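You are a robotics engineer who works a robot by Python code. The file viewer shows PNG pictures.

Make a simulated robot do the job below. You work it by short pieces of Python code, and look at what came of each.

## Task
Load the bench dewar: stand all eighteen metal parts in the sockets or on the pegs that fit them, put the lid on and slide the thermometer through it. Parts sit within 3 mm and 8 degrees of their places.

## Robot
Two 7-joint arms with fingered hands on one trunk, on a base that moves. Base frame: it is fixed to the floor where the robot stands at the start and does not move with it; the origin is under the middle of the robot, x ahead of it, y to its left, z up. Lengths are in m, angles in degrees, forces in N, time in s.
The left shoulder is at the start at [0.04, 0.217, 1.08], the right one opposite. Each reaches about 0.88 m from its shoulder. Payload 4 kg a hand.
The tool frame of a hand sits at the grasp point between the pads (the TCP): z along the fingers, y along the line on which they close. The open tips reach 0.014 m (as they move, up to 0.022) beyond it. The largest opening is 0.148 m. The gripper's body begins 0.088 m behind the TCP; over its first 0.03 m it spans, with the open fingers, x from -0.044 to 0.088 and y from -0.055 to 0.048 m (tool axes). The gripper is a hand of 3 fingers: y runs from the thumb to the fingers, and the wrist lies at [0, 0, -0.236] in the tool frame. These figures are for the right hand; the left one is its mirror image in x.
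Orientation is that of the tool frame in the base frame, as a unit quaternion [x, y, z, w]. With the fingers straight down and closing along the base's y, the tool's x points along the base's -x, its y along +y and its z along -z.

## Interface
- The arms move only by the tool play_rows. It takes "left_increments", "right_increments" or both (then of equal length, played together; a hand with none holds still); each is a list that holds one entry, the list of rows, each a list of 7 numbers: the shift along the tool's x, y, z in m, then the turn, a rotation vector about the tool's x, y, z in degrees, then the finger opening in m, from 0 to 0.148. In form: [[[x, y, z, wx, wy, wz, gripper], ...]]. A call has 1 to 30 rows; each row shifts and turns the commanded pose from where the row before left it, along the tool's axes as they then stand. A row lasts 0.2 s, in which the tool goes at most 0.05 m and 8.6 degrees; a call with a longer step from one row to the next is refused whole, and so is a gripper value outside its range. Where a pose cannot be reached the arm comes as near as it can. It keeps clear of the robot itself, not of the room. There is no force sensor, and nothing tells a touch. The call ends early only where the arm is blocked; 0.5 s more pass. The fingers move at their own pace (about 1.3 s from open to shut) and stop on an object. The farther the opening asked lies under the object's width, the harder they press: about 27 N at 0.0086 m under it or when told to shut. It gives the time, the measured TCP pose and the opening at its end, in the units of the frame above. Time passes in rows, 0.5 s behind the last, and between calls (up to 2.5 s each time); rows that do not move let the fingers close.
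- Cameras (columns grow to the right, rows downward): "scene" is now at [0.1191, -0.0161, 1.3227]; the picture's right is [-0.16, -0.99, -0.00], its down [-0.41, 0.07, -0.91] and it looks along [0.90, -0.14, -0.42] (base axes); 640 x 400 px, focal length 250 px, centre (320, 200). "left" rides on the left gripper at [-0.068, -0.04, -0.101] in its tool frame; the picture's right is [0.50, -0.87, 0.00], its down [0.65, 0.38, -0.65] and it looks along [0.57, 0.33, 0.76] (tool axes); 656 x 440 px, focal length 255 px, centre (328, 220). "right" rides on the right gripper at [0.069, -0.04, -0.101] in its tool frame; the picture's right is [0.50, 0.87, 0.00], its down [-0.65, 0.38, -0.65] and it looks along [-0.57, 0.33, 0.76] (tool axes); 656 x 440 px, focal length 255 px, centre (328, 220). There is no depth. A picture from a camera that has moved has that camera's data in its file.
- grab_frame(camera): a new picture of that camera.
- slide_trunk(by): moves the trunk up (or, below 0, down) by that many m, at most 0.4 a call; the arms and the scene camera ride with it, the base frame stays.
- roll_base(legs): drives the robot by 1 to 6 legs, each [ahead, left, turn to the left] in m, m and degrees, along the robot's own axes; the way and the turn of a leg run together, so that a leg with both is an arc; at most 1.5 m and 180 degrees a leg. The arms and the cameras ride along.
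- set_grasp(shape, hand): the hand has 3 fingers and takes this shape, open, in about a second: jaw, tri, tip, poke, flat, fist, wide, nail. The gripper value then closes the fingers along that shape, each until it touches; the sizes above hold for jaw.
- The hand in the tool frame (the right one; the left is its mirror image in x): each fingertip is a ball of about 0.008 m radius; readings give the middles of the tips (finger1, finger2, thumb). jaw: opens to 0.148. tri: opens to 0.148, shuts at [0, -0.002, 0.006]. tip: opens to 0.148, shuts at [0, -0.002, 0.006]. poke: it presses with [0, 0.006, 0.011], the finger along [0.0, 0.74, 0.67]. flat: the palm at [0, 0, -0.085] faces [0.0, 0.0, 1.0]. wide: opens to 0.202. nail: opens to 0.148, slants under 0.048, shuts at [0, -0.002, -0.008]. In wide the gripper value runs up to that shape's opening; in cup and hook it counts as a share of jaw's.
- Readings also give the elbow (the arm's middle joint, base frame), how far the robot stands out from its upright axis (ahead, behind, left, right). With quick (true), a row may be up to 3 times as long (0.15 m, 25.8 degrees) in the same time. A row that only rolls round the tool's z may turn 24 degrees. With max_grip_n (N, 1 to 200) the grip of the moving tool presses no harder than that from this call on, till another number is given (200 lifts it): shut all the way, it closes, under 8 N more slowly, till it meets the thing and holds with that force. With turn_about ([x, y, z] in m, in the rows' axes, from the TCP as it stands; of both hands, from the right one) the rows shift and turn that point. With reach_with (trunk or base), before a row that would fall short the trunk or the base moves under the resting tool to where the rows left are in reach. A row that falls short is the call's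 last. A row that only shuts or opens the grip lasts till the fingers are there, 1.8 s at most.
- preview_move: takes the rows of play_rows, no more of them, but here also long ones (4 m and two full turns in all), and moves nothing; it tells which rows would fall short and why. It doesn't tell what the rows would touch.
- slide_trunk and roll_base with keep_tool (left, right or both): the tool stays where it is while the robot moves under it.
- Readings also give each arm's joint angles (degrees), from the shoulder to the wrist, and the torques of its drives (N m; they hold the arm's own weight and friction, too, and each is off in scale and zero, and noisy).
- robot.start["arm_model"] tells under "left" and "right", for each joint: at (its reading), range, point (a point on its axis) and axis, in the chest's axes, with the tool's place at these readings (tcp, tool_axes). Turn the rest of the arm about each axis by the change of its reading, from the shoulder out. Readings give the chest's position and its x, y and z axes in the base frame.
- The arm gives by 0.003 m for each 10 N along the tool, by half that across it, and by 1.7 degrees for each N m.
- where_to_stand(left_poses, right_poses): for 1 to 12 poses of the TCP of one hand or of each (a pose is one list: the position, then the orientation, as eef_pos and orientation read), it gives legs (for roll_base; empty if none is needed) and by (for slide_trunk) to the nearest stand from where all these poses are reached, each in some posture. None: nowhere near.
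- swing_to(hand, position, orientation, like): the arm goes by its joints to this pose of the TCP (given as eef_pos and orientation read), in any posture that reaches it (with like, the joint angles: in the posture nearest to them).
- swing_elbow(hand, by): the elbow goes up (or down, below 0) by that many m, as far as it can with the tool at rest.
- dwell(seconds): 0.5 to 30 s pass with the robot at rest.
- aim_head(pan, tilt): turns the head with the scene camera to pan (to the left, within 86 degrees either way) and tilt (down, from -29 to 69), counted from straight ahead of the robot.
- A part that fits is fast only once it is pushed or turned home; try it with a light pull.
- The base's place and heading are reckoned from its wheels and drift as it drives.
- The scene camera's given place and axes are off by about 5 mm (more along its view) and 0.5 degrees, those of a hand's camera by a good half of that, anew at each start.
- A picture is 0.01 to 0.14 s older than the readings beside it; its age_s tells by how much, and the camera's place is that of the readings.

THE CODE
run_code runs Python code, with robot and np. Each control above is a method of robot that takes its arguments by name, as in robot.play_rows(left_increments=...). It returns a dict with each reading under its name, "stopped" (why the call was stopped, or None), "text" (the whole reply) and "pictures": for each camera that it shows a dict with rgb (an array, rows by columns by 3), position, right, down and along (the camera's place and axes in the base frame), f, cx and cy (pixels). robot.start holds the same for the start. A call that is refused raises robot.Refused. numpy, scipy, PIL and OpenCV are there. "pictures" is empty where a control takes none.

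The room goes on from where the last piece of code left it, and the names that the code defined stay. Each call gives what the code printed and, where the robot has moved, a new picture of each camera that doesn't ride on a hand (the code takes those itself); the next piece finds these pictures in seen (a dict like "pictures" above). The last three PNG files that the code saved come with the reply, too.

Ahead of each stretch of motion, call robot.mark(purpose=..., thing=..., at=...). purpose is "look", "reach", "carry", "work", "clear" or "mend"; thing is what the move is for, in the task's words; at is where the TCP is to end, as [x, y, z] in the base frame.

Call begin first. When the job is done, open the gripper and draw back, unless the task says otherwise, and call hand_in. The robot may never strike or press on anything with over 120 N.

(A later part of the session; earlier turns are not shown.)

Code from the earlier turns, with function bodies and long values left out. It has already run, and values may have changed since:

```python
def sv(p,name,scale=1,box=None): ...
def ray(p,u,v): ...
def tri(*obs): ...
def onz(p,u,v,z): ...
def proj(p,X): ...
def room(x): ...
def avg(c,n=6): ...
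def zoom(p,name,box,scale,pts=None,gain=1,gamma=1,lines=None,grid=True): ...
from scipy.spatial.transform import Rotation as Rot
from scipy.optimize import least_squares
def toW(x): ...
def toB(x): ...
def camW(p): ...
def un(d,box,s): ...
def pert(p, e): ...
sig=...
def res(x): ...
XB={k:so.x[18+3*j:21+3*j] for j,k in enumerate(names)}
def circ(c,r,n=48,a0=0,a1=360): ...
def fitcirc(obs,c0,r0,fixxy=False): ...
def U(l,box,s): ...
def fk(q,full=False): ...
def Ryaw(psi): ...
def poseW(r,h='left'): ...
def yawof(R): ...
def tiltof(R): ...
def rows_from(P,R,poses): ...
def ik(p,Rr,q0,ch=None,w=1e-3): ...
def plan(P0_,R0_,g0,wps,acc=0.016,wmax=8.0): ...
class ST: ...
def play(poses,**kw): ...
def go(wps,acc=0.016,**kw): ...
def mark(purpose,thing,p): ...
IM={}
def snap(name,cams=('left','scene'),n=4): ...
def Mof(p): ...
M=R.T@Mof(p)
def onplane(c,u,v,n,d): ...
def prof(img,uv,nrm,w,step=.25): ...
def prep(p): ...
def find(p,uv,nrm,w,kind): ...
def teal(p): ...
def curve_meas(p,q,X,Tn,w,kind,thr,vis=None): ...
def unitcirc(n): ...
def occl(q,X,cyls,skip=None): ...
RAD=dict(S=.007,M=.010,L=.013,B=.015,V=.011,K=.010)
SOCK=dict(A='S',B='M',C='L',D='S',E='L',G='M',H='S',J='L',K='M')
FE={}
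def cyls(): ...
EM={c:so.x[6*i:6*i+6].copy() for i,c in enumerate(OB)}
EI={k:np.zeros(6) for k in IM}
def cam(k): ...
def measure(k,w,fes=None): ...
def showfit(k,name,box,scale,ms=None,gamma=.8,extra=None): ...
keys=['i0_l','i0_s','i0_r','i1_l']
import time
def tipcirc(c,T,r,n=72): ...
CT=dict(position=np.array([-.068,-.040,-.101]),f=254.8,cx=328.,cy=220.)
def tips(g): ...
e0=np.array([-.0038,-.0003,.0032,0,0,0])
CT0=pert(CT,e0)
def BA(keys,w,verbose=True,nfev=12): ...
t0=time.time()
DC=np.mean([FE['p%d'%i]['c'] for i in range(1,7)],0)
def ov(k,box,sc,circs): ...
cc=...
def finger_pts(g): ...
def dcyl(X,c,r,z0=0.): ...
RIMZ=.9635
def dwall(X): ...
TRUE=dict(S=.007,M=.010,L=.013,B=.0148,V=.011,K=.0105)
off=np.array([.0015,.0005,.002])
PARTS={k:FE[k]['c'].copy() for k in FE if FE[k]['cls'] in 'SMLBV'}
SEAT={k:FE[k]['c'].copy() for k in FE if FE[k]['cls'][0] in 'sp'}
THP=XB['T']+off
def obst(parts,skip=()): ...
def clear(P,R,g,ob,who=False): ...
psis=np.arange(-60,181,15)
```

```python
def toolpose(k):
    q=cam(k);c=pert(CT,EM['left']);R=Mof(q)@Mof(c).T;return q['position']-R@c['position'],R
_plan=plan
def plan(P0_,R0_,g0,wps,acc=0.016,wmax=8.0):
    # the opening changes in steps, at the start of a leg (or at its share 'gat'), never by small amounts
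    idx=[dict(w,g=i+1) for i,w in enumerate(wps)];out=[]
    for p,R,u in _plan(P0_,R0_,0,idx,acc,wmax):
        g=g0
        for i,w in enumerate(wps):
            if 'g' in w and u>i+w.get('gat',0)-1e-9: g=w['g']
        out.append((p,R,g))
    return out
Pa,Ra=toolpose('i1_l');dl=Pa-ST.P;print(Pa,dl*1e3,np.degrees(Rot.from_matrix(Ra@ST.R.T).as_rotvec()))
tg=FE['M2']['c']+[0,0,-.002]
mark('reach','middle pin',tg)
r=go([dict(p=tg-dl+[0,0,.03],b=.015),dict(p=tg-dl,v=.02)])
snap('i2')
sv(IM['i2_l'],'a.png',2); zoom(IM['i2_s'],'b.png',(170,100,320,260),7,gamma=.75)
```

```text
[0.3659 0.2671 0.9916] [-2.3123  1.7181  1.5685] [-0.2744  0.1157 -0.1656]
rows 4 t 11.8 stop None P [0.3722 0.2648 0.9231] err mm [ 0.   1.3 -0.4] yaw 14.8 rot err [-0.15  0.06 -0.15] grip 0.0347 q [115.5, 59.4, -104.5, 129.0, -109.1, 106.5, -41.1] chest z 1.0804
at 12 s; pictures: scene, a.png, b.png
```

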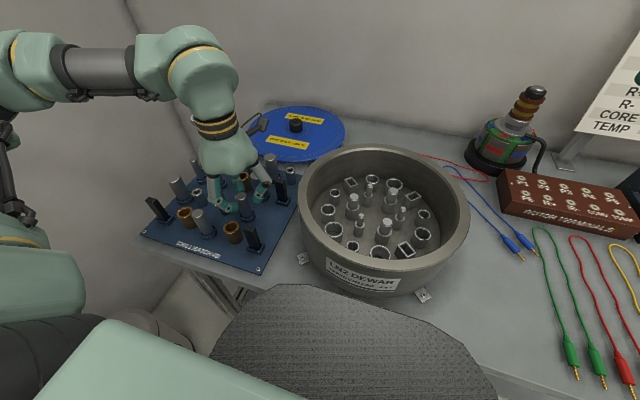

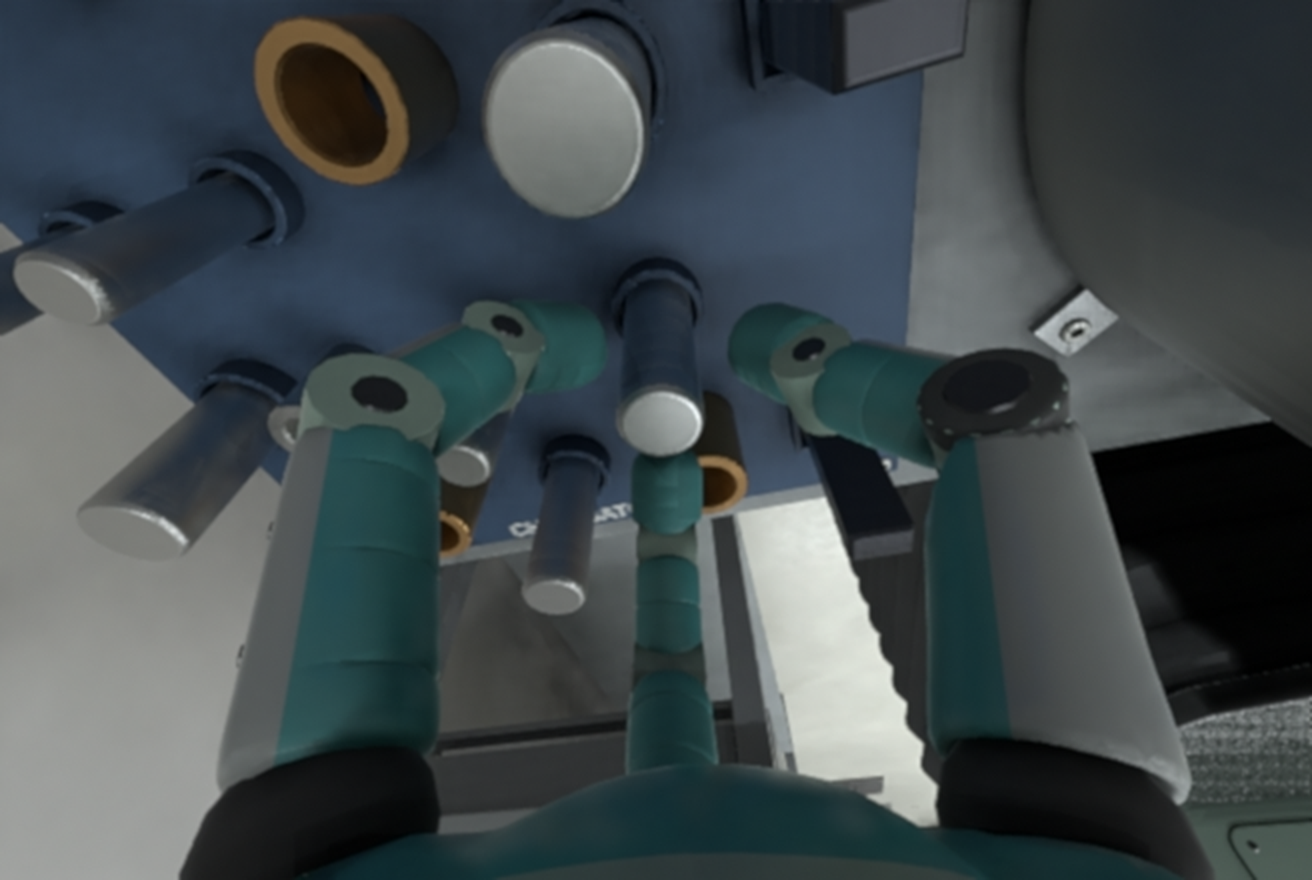

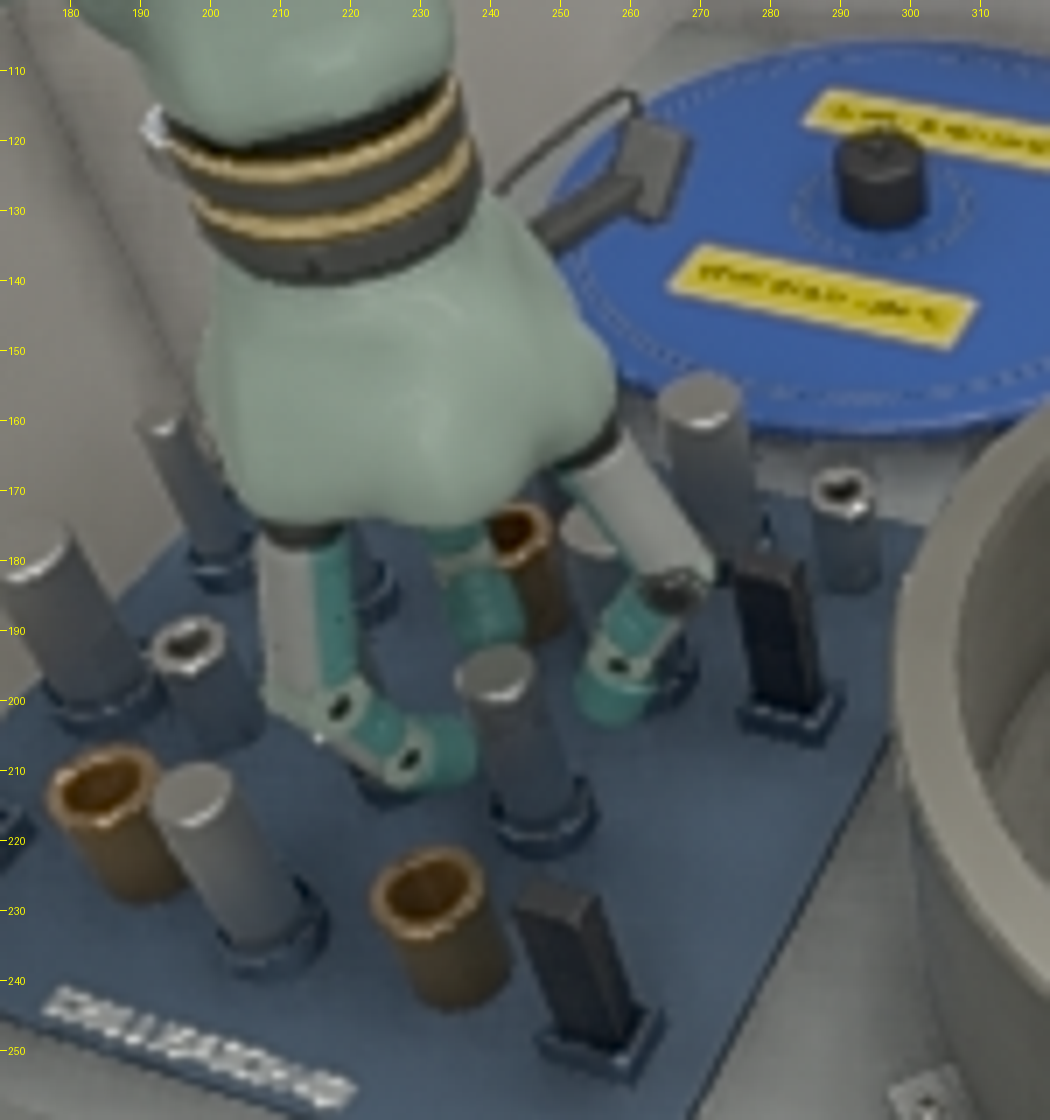

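```python
def locate(k,ws=(5,2.5,1.25),fes=None,sp=.002,sr=.25,quiet=False):
    EI.setdefault(k,np.zeros(6))
    for w in ws:
        ms=measure(k,w,fes)
        Xs=np.concatenate([FE[n]['c']+RAD[FE[n]['cls']]*u for n,u,_,_ in ms]);uv=np.concatenate([m[2] for m in ms]);nr=np.concatenate([m[3] for m in ms])
        bs=np.concatenate([np.full(len(m[1]),{'-':1.,'+':-1.}.get(FE[m[0]]['kind'],0)) for m in ms])*(.6 if IM[k]['cam']=='left' else .35)
        def f(e):
            q=pert(pert(IM[k],e),EM[IM[k]['cam']]);d=(((proj(q,Xs)-uv)*nr).sum(1)+bs)/(.3*max(1,w/2))
            return np.concatenate([e/np.array([sp]*3+[np.radians(sr)]*3),np.sign(d)*np.sqrt(np.log1p(d*d))*.7])
        s=least_squares(f,EI[k],x_scale=1e-3);EI[k]=s.x
    q=cam(k);d=((proj(q,Xs)-uv)*nr).sum(1)+bs
    if not quiet: print(k,'EI',(EI[k][:3]*1e3).round(1),np.degrees(EI[k][3:]).round(2),'n',len(ms),len(d),'mad %.2f'%np.median(abs(d)))
    return ms
ms=locate('i2_l');keys.append('i2_l')
MS=BA(keys,dict(d=1.25,i1_l=1.5,i2_l=2),nfev=25)
for k in ['i1_l','i2_l']:
    Pa,Ra=toolpose(k);Pr,Rr=poseW(IM[k]['r']);print(k,Pa,'vs cmd',(Pa-IM[k]['cmd'][0])*1e3,'vs read',(Pa-Pr)*1e3,np.degrees(Rot.from_matrix(Ra@ST.R.T).as_rotvec()),IM[k]['position']-Rr@CT['position'])
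print(FE['M2']['c'],Ra.T@(FE['M2']['c']-Pa))
showfit('i2_l','a.png',(0,0,500,330),2.8,MS['i2_l'])
```

```text
i2_l EI [ 1.7 -0.3 -0.8] [-0.04  0.16  0.08] n 7 142 mad 0.23
cost 258.2957118502471 2693 bias [0.3594 0.6466 0.3567]
scene [ 4.5  2.5 -4.7] [ 0.08 -0.03  0.03]
left [-4.   0.4  3.1] [0.32 0.13 0.22]
right [ 2.3  1.7 -0.5] [-0.25  0.15  0.17]
i0_l [-0.2  0.5 -0.4] [ 0.1  -0.08 -0.07] 27
i0_s [ 0.3  0.2 -0.1] [ 0.01 -0.    0.  ] 30
i0_r [ 0.4  0.3 -0. ] [-0.06  0.03  0.04] 20
i1_l [-0.4 -0.4  0.7] [-0.    0.05  0.09] 9
i2_l [ 1.  -0.2 -0.4] [-0.02  0.09  0.04] 7
{'B': 28.7, 'L': 24.99, 'M': 19.09, 'S': 13.44, 'V': 21.87, 'pB': 14.87, 'pV': 6.65, 'sL': 32.38, 'sM': 26.42, 'sS': 20.38}
i1_l [0.3658 0.2681 0.9914] vs cmd [-2.3695  2.6694  1.4118] vs read [-0.1018  0.0047 -0.6882] [-0.2405  0.0905 -0.1819] [0.3659 0.2678 0.9922]
i2_l [0.3717 0.2641 0.9253] vs cmd [-0.4726  0.5258  1.8016] vs read [-0.4894 -0.7622  2.2239] [-0.2707  0.0466 -0.0991] [0.3715 0.2654 0.9252]
[0.3698 0.2662 0.9267] [ 0.0013  0.0025 -0.0014]
at 12 s; pictures: a.png
```

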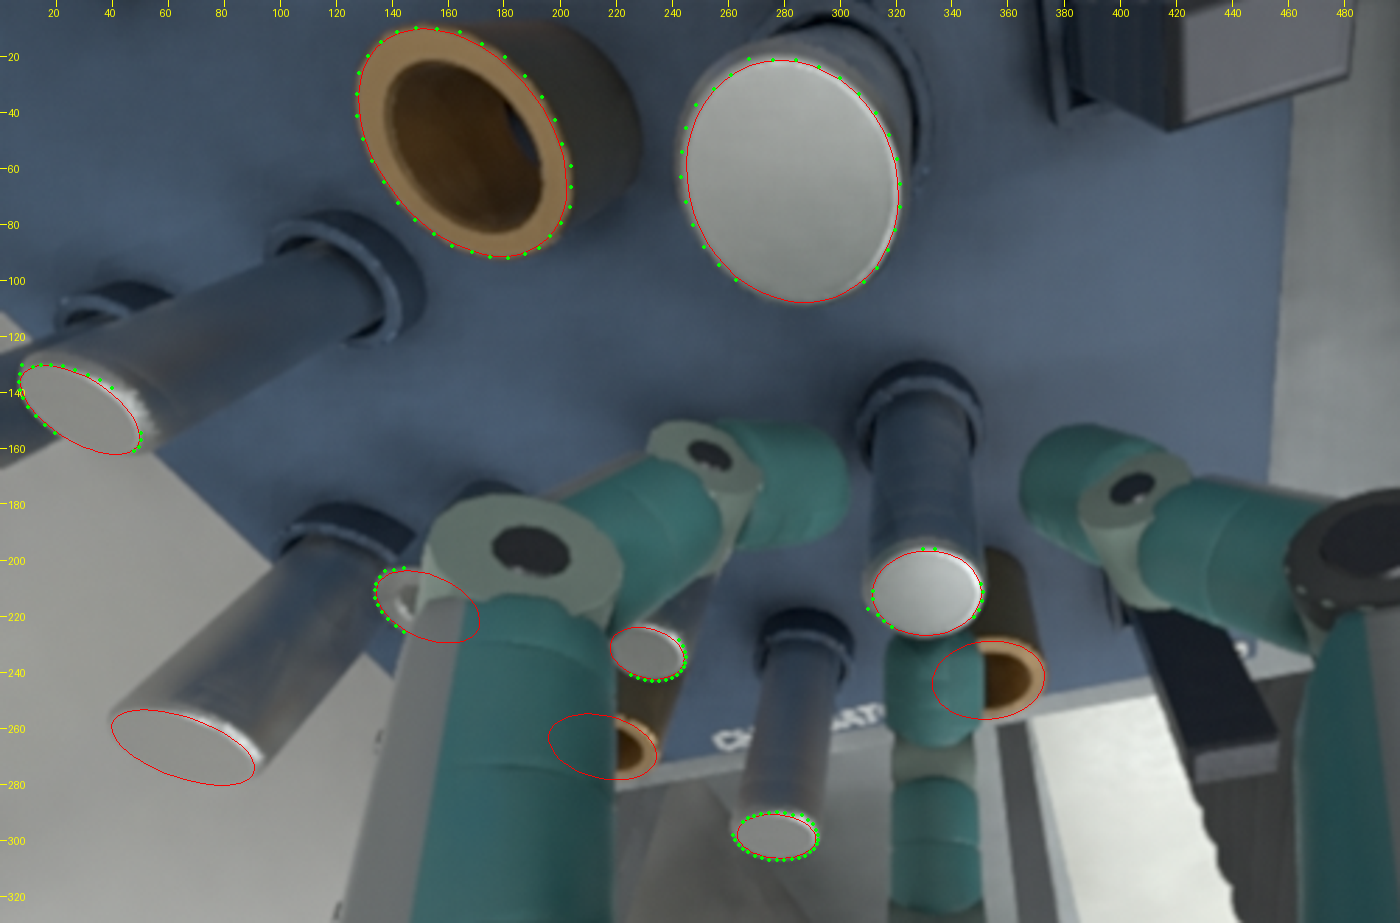

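```python
for i in range(3):
    r=robot.grab_frame(camera='left');p=r['pictures']['left'];print(toW(p['position']),p['age_s'],list(r.keys()) if i==0 else '')
print(r['text'])
print(IM['i2_l']['position'])
snap('i3',('left',));EI['i3_l']=EI['i2_l'].copy();ms=locate('i3_l',(2.5,1.5))
Pa,Ra=toolpose('i3_l');print(Pa,Ra.T@(FE['M2']['c']-Pa))
```

```text
[0.4476 0.2444 1.0262] 0.123 ['stopped', 'text', 'taken', 'pictures']
[0.4476 0.2444 1.0262] 0.123 
[0.4476 0.2444 1.0262] 0.123 
taken
[0.4476 0.2444 1.0262]
i3_l EI [ 0.9 -0.2 -0.4] [-0.01  0.13  0.07] n 7 148 mad 0.17
[0.3717 0.2641 0.9254] [ 0.0014  0.0025 -0.0014]
at 12 s; pictures: none, as the robot has not moved
```

```python
d=FE['M2']['c']+[0,0,-.002]-Pa;tg=ST.P+d
mark('reach','middle pin',tg)
r=play([(tg,ST.R,.036),(tg,ST.R,.036),(tg,ST.R,.010)],max_grip_n=20)
print(r['left_fingertips'])
snap('i4');ms=locate('i4_l',fes=[n for n in FE if n!='M2'])
Pa,Ra=toolpose('i4_l');print(Pa,(Pa-ST.P)*1e3,Ra.T@(FE['M2']['c']-Pa))
showfit('i4_l','a.png',(200,100,470,300),5,ms);zoom(IM['i4_s'],'b.png',(170,100,320,260),7,gamma=.75)
```

```text
rows 3 t 13.4 stop None P [0.3695 0.2669 0.9225] err mm [-0.7  1.3 -0.4] yaw 14.8 rot err [-0.19  0.17 -0.15] grip 0.0198 q [115.6, 60.0, -104.6, 129.6, -109.3, 106.6, -41.2] chest z 1.0804
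[[-0.0139, 0.0086, 0.0044], [0.0138, 0.0069, 0.0049], [-0.0001, -0.0157, 0.0049]]
i4_l EI [-0.8 -0.5 -0.3] [-0.11  0.15  0.04] n 5 128 mad 0.27
[0.3692 0.2664 0.9234] [-0.9578  0.7913  0.4674] [-0.0004 -0.0004 -0.0034]
at 13 s; pictures: scene, a.png, b.png
```

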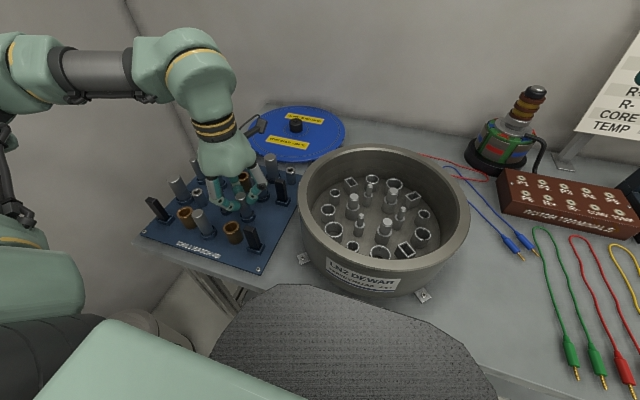

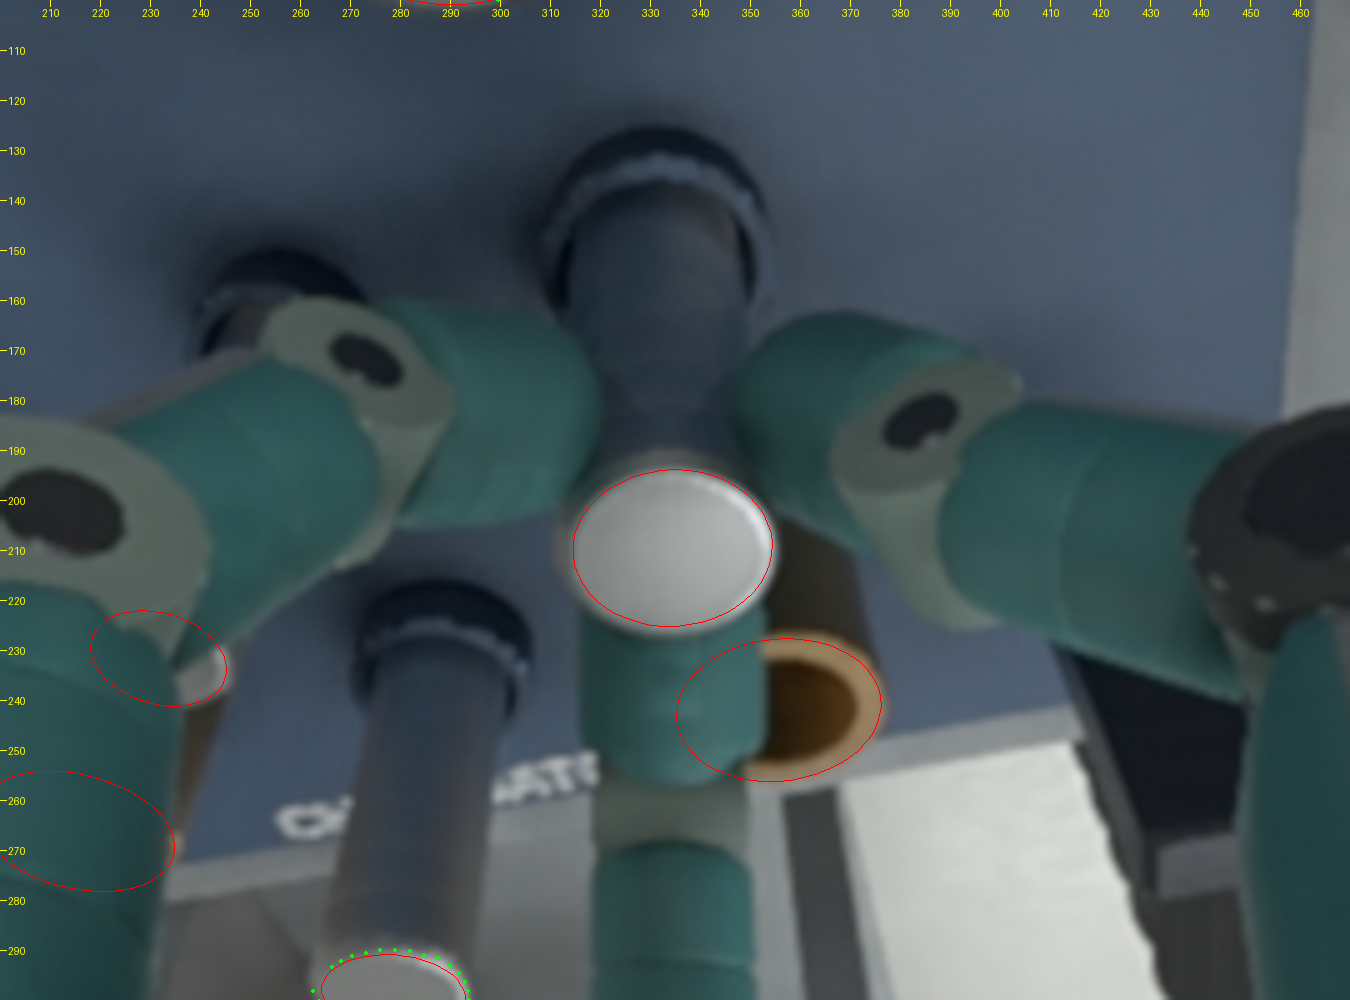

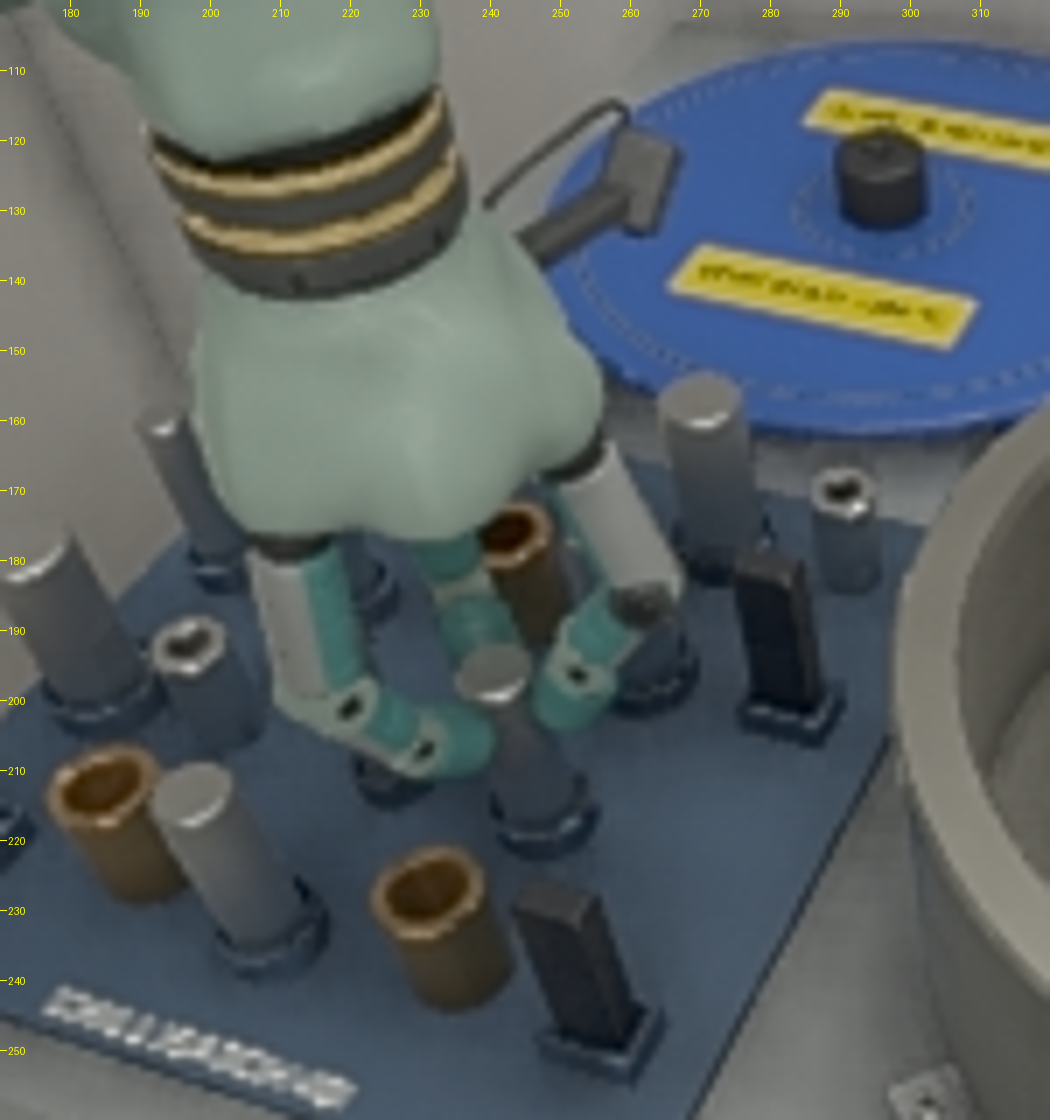

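```python
s=SEAT['B']=FE['B']['c'];dl=np.array([-.001,.001,.001])
tg=np.array([s[0],s[1],.988])
mark('carry','middle pin',[s[0],s[1],.947])
r=go([dict(p=[ST.P[0],ST.P[1],1.052],b=.05),dict(p=np.array([s[0],s[1],1.052])-dl,b=.03),dict(p=tg-dl,v=.03)])
PARTS.pop('M2');M2f=FE.pop('M2')
snap('i5',('left','scene','right'));print(r['left_fingertips'])
sv(IM['i5_l'],'a.png',2);zoom(IM['i5_s'],'b.png',(250,80,470,280),5,gamma=.75);zoom(IM['i5_r'],'c.png',(380,130,600,350),5,gamma=.75)
```

```text
rows 11 t 16.5 stop None P [0.4058 0.097  0.99  ] err mm [0.8 1.  3. ] yaw 14.8 rot err [-0.15  0.06 -0.15] grip 0.0199 q [115.7, 30.5, -94.6, 114.7, -100.7, 107.5, -26.2] chest z 1.0802
[[-0.0139, 0.0086, 0.0044], [0.0124, 0.0073, 0.0052], [-0.0001, -0.0157, 0.0049]]
at 17 s; pictures: scene, a.png, b.png, c.png
```

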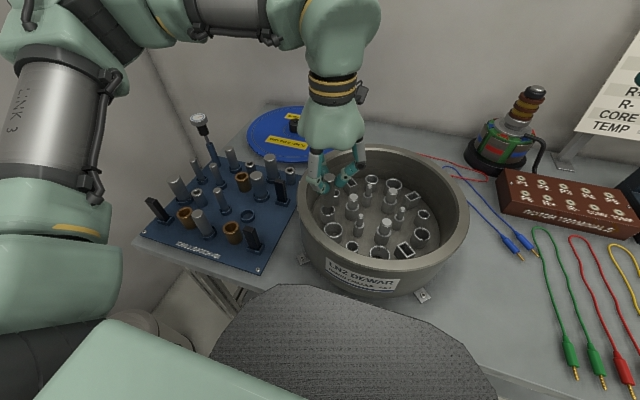

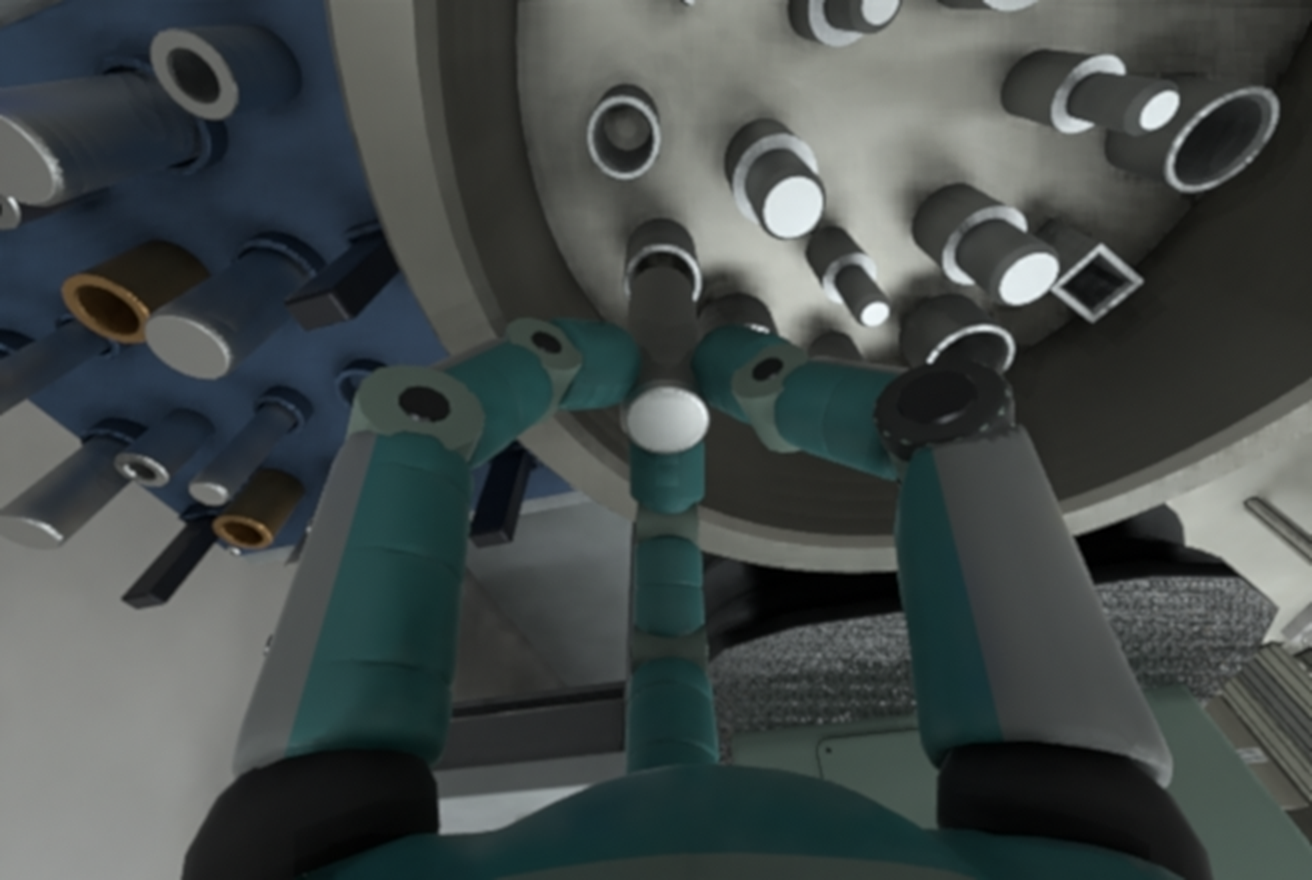

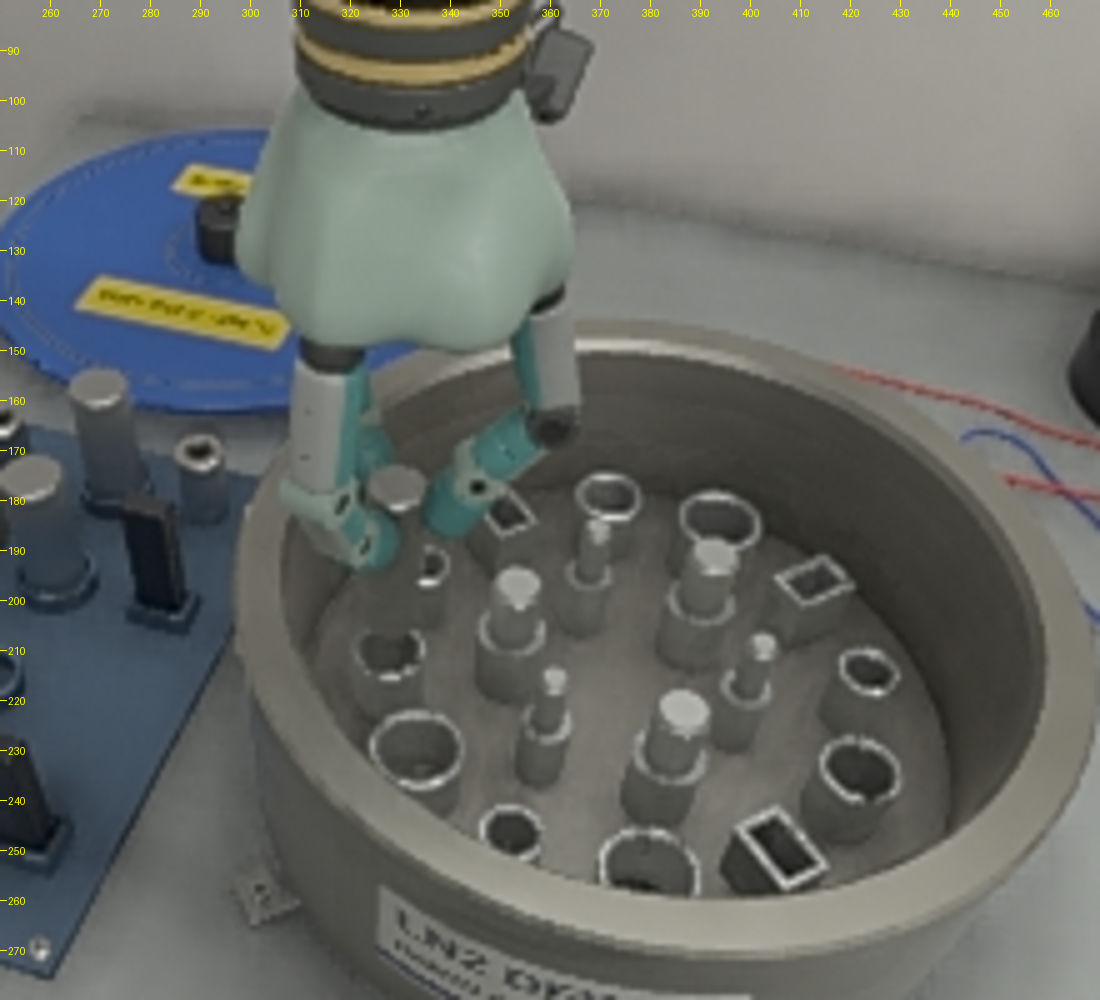

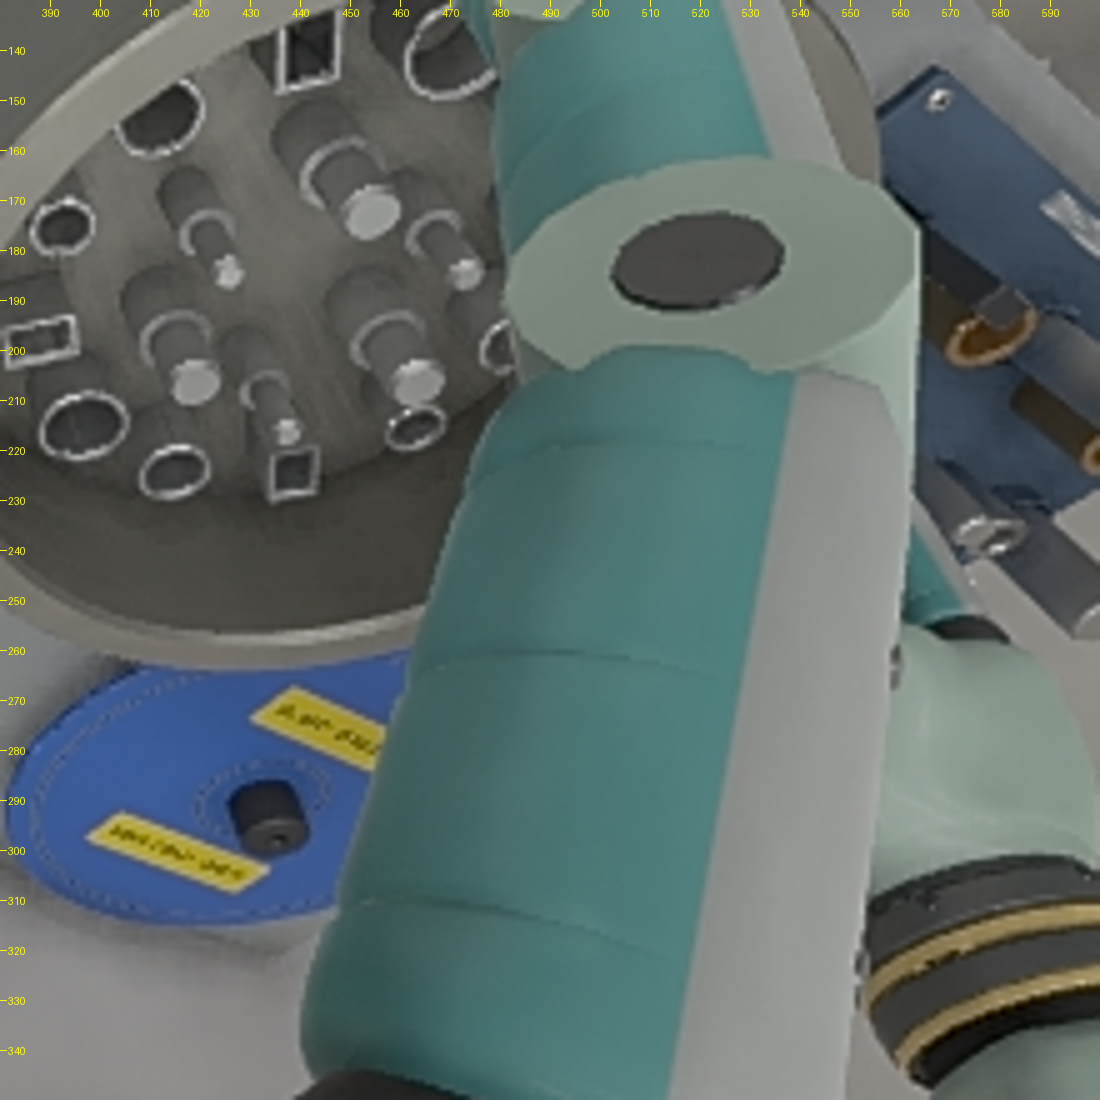

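```python
ST.held=None
def cyls():
    d={k:(f['c'],RAD[f['cls']],.86) for k,f in FE.items() if f['cls'][0] not in 'srh'}
    for k in ['K1','K2','K3']:
        if k in PARTS: d[k]=(PARTS[k],.011,.86)
    return d
import cv2
def handmask(p,held=None):
    c=pert(CT,EM['left']);m=np.zeros(p['rgb'].shape[:2],np.uint8);g=p['r']['left_grip_width']
    F=finger_pts(g)[:72]
    S=[(x[:3],x[3]) for x in F]
    if held is not None: S+=[(np.array([0,0,z]),held[0]+.001) for z in np.linspace(-.002,held[1]-held[0]*.5,25)]
    for T,r in S:
        if (T-c['position'])@c['along']<r+.005: continue
        uv=proj(c,tipcirc(c,T,r,24)[0]);cv2.fillConvexPoly(m,np.clip(uv,-2000,2000).astype(np.int32),1)
    m[375:]=1
    return m>0
_teal=teal
def teal(p):
    if 'mask' not in p:
        m=_teal(p).copy()
        if p.get('cam')=='left': m|=handmask(p,p.get('held'))
        p['mask']=m
    return p['mask']
IM['i5_l']['held']=(.010,.067)
ms=locate('i5_l');keys.append('i5_l')
MS=BA(keys,dict(d=1.25,i1_l=1.5,i2_l=2,i5_l=1.5),nfev=25)
Pa,Ra=toolpose('i5_l');print(Pa,(Pa-ST.P)*1e3,np.degrees(Rot.from_matrix(Ra@ST.R.T).as_rotvec()),FE['B']['c'])
q=cam('i2_l');zoom(IM['i2_l'],'c.png',(110,0,260,110),7,lines=[(proj(q,circ([*FE['B1']['c'][:2],z],.0145)),col) for z,col in [(.857,'red'),(.861,'cyan')]],gamma=.6)
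showfit('i5_l','a.png',(0,0,656,300),2.2,MS['i5_l'])
c=pert(CT,EM['left'])
showfit('i5_l','b.png',(285,30,415,240),6,gamma=.6,extra=[(proj(c,circ([-.0004,-.0004,z],.0098)),'cyan') for z in (-.0034,.0666)])
```

```text
i5_l EI [ 0.2 -0.2  2. ] [ 0.16 -0.12  0.01] n 14 377 mad 0.34
cost 302.4152542974037 2929 bias [0.2397 0.5152 0.1915]
scene [ 4.3  1.8 -4.9] [ 0.03 -0.02  0.01]
left [-3.9  0.5  3.3] [0.38 0.07 0.22]
right [ 2.3  2.  -0.8] [-0.26  0.14  0.13]
i0_l [-0.3  0.6 -0.8] [ 0.05 -0.03 -0.1 ] 26
i0_s [ 0.3  0.1 -0.1] [ 0. -0.  0.] 29
i0_r [ 0.4  0.3 -0. ] [-0.06  0.03  0.03] 20
i1_l [-0.5 -0.1  0.5] [0.03 0.06 0.1 ] 7
i2_l [ 1.1 -0.1 -0.8] [-0.02  0.03  0.04] 5
i5_l [-0.2 -0.6  1.3] [ 0.03 -0.02  0.01] 14
{'B': 29.04, 'L': 25.45, 'M': 19.59, 'S': 13.72, 'V': 22.32, 'pB': 15.65, 'pV': 7.41, 'sL': 32.41, 'sM': 26.54, 'sS': 20.5}
[0.4062 0.0962 0.9898] [1.1302 0.1666 2.7855] [-0.1177 -0.0591 -0.132 ] [0.4042 0.097  0.9086]
at 17 s; pictures: c.png, a.png, b.png
```

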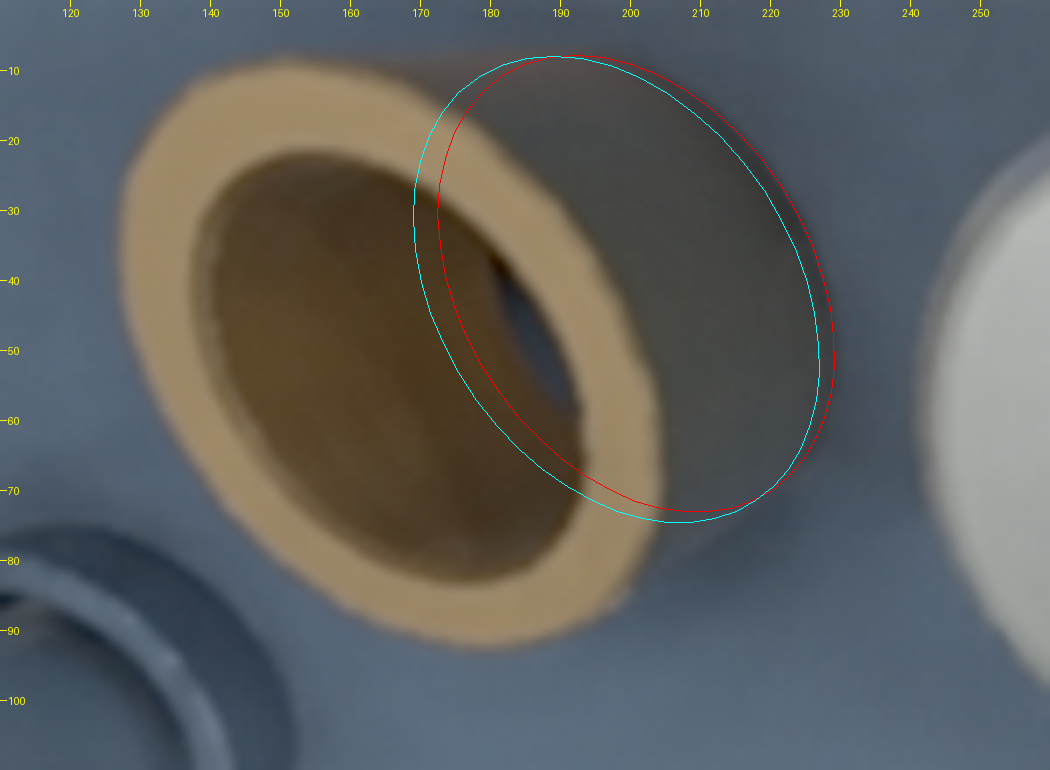

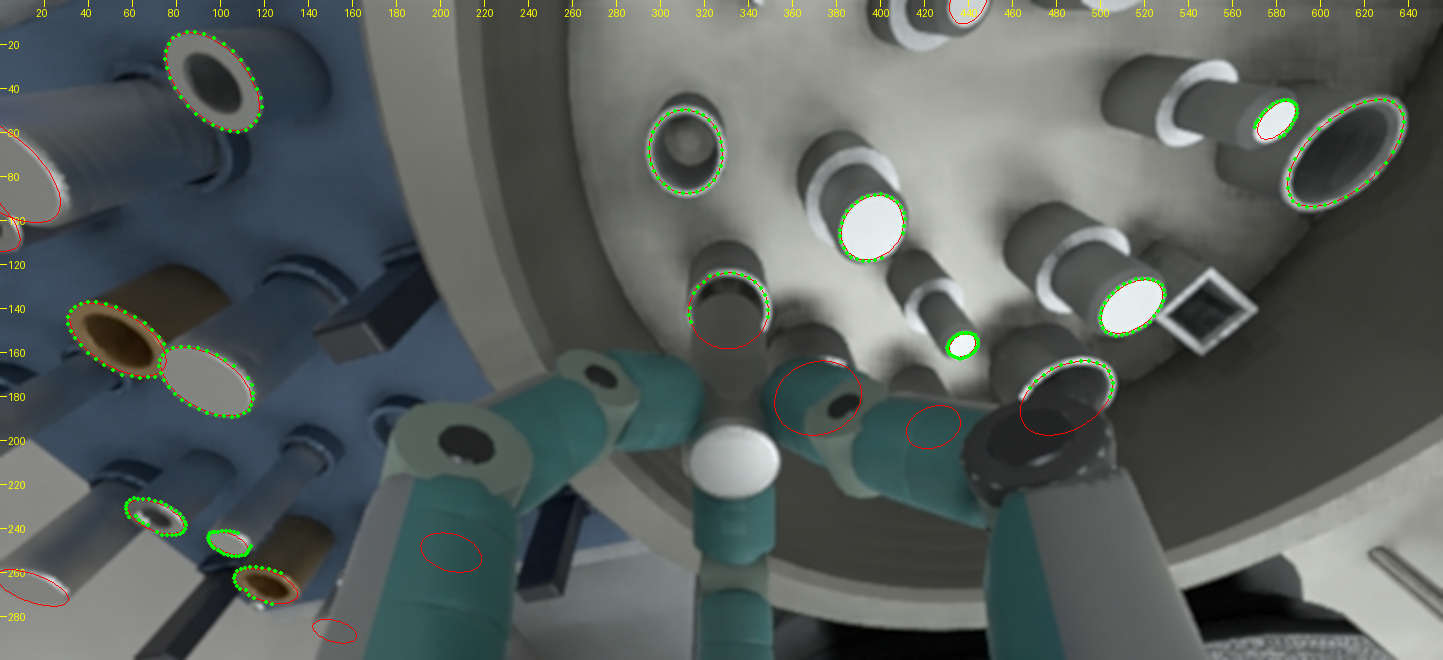

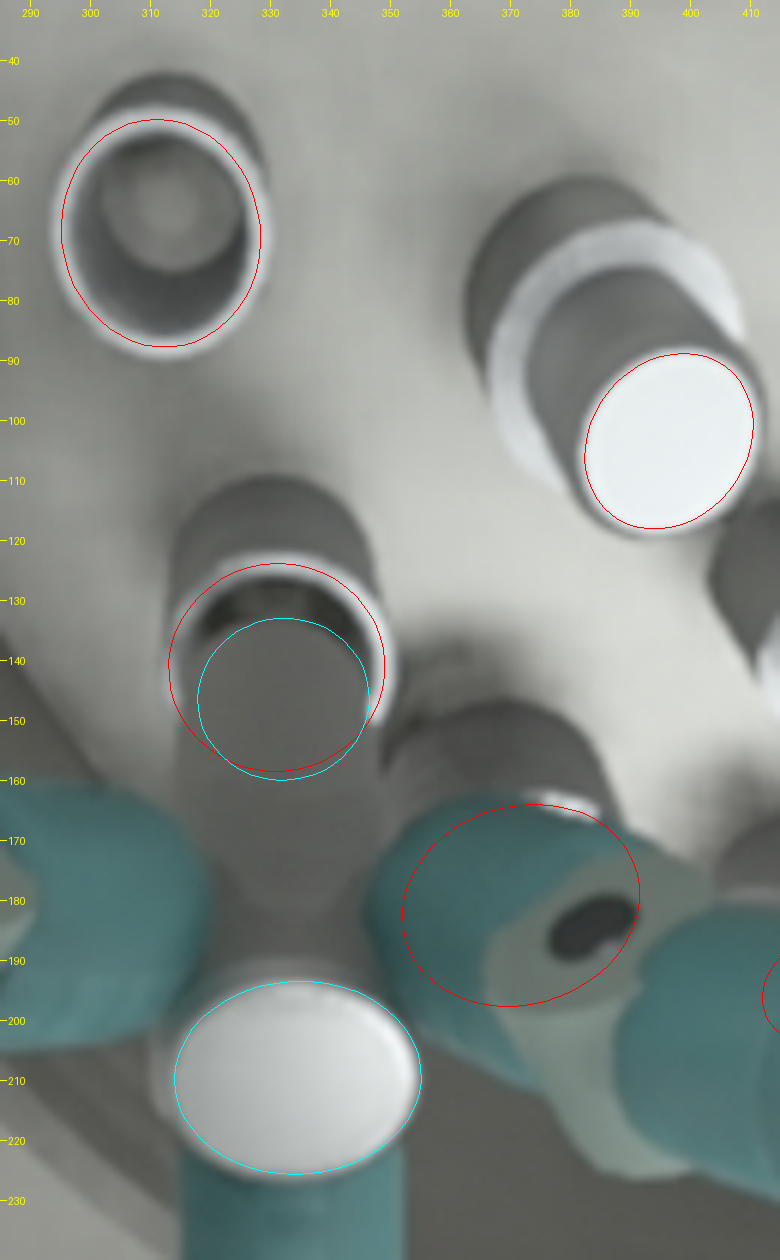

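```python
def heldcurves(c,x,r,L,rt,ch=.001):
    T=np.array(x[:3]);Bt=np.array([x[3],x[4],x[2]+L]);ax=(Bt-T)/np.linalg.norm(Bt-T)
    e1=c['position']-T;e1-=ax*(e1@ax);D=np.linalg.norm(e1);e1/=D;e2=np.cross(ax,e1)
    def cc(C,r,an): an=np.radians(an);return C+r*(np.outer(np.cos(an),e1)+np.outer(np.sin(an),e2)),np.outer(-np.sin(an),e1)+np.outer(np.cos(an),e2)
    top=cc(T,rt,np.arange(0,360,12));bot=cc(Bt-ax*ch,r,np.linspace(-75,75,19))
    a=np.arccos(r/D);s=np.linspace(min(.03,L*.6),L-ch,9)
    sides=[(T+np.outer(s,ax)+r*(np.cos(a)*e1+sg*np.sin(a)*e2),np.tile(ax,(len(s),1))) for sg in (1,-1)]
    return top,(np.concatenate([bot[0],sides[0][0],sides[1][0]]),np.concatenate([bot[1],sides[0][1],sides[1][1]])),(T+Bt)/2
def heldfit(k,r,L,rt,x0=None,ws=(3,1.5),ch=.001,fitr=False,verbose=True):
    p=IM[k];c=pert(CT,EM['left']);x=np.array(x0 if x0 is not None else [0,0,-.003,0,0],float);xp=x.copy()
    for w in ws:
        top,body,mid=heldcurves(c,x,r,L,rt,ch);D=[]
        for (X,Tn),kind,thr in [(top,'-',5),(body,'e',1.5)]:
            uv=proj(c,X);d=proj(c,X+Tn*1e-4)-uv;d/=np.linalg.norm(d,axis=1)[:,None];n=np.stack([d[:,1],-d[:,0]],1)
            ce=uv.mean(0) if kind=='-' else proj(c,mid);n*=np.sign(((uv-ce)*n).sum(1))[:,None]
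            off,s=find(p,uv,n,w,kind);ok=s>thr;D.append((ok,uv+n*off[:,None],n,np.minimum(1,s/6)))
        def f(y):
            rr=y[5] if fitr else r
            t,b,_=heldcurves(c,y,rr,L,rt,ch);o=[(y[:5]-xp)/np.array([.002,.002,.002,.004,.004]),[(y[5]-r)/.002]]
            for (X,_),(ok,uv,n,wt),bs in zip([t,b],D,[.5,-.2]):
                d=((((proj(c,X)-uv)*n).sum(1)+bs)/(.4*max(1,w/2)))[ok];o.append(np.sign(d)*np.sqrt(np.log1p(d*d))*wt[ok]**.5)
            return np.concatenate(o)
        s=least_squares(f,[*x,r],x_scale=1e-3);x=s.x[:5];r=s.x[5] if fitr else r
    p['hx']=(x,r,L,rt,ch);p['hm']=[(0,0,d[1][d[0]]) for d in D]
    if verbose: print('held top',(x[:3]*1e3).round(1),'bottom',(x[3:]*1e3).round(1),'dia %.1f'%(2e3*r),'tilt %.1f'%np.degrees(np.hypot(*(x[3:]-x[:2]))/L),'n',[int(d[0].sum()) for d in D])
    return x
def showheld(k,name,box=(285,95,385,240),scale=7,gamma=.6,extra=[]):
    c=pert(CT,EM['left']);t,b,_=heldcurves(c,*IM[k]['hx']);uv=proj(c,b[0]);tt=proj(c,t[0])
    showfit(k,name,box,scale,IM[k]['hm'],gamma,[(np.vstack([tt,tt[:1]]),'cyan'),(uv[:19],'cyan'),(uv[19:28],'cyan'),(uv[28:],'cyan')]+extra)
x=heldfit('i5_l',.0106,.070,.0098,fitr=True)
Bw=Pa+Ra@np.array([x[3],x[4],x[2]+.07]);Tw=Pa+Ra@x[:3];print('bottom',Bw,(Bw-FE['B']['c'])*1e3,'top',(Tw-FE['B']['c'])*1e3)
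showheld('i5_l','a.png')
DC=np.mean([FE['p%d'%i]['c'] for i in range(1,7)],0)
q=cam('i5_l')
ex=[(proj(q,circ([*DC[:2],z],r_,120)),col) for z,r_,col in [(.9635,.132,'yellow'),(.9635,.148,'yellow'),(.879,.130,'cyan')]]+[(proj(q,circ([*FE[n]['c'][:2],z],r_)),col) for n,z,r_,col in [('A',.879,.009,'cyan'),('A',.879,.0115,'cyan'),('p1',.909,.0125,'yellow'),('p1',.909,.009,'cyan'),('p1',.935,.009,'cyan'),('p4',.909,.005,'cyan'),('p4',.935,.005,'cyan'),('p4',.909,.0085,'yellow')]]
zoom(IM['i5_l'],'b.png',(160,0,420,200),5,lines=ex,gamma=.6);zoom(IM['i5_l'],'c.png',(420,0,656,300),4,lines=ex,gamma=.6)
```

```text
held top [ 1.   0.8 -1.4] bottom [0.5 1.4] dia 22.4 tilt 0.6 n [30, 30]
bottom [0.4054 0.0973 0.9212] [ 1.2109  0.251  12.6656] top [ 0.8262 -0.3079 82.6665]
at 17 s; pictures: a.png, b.png, c.png
```

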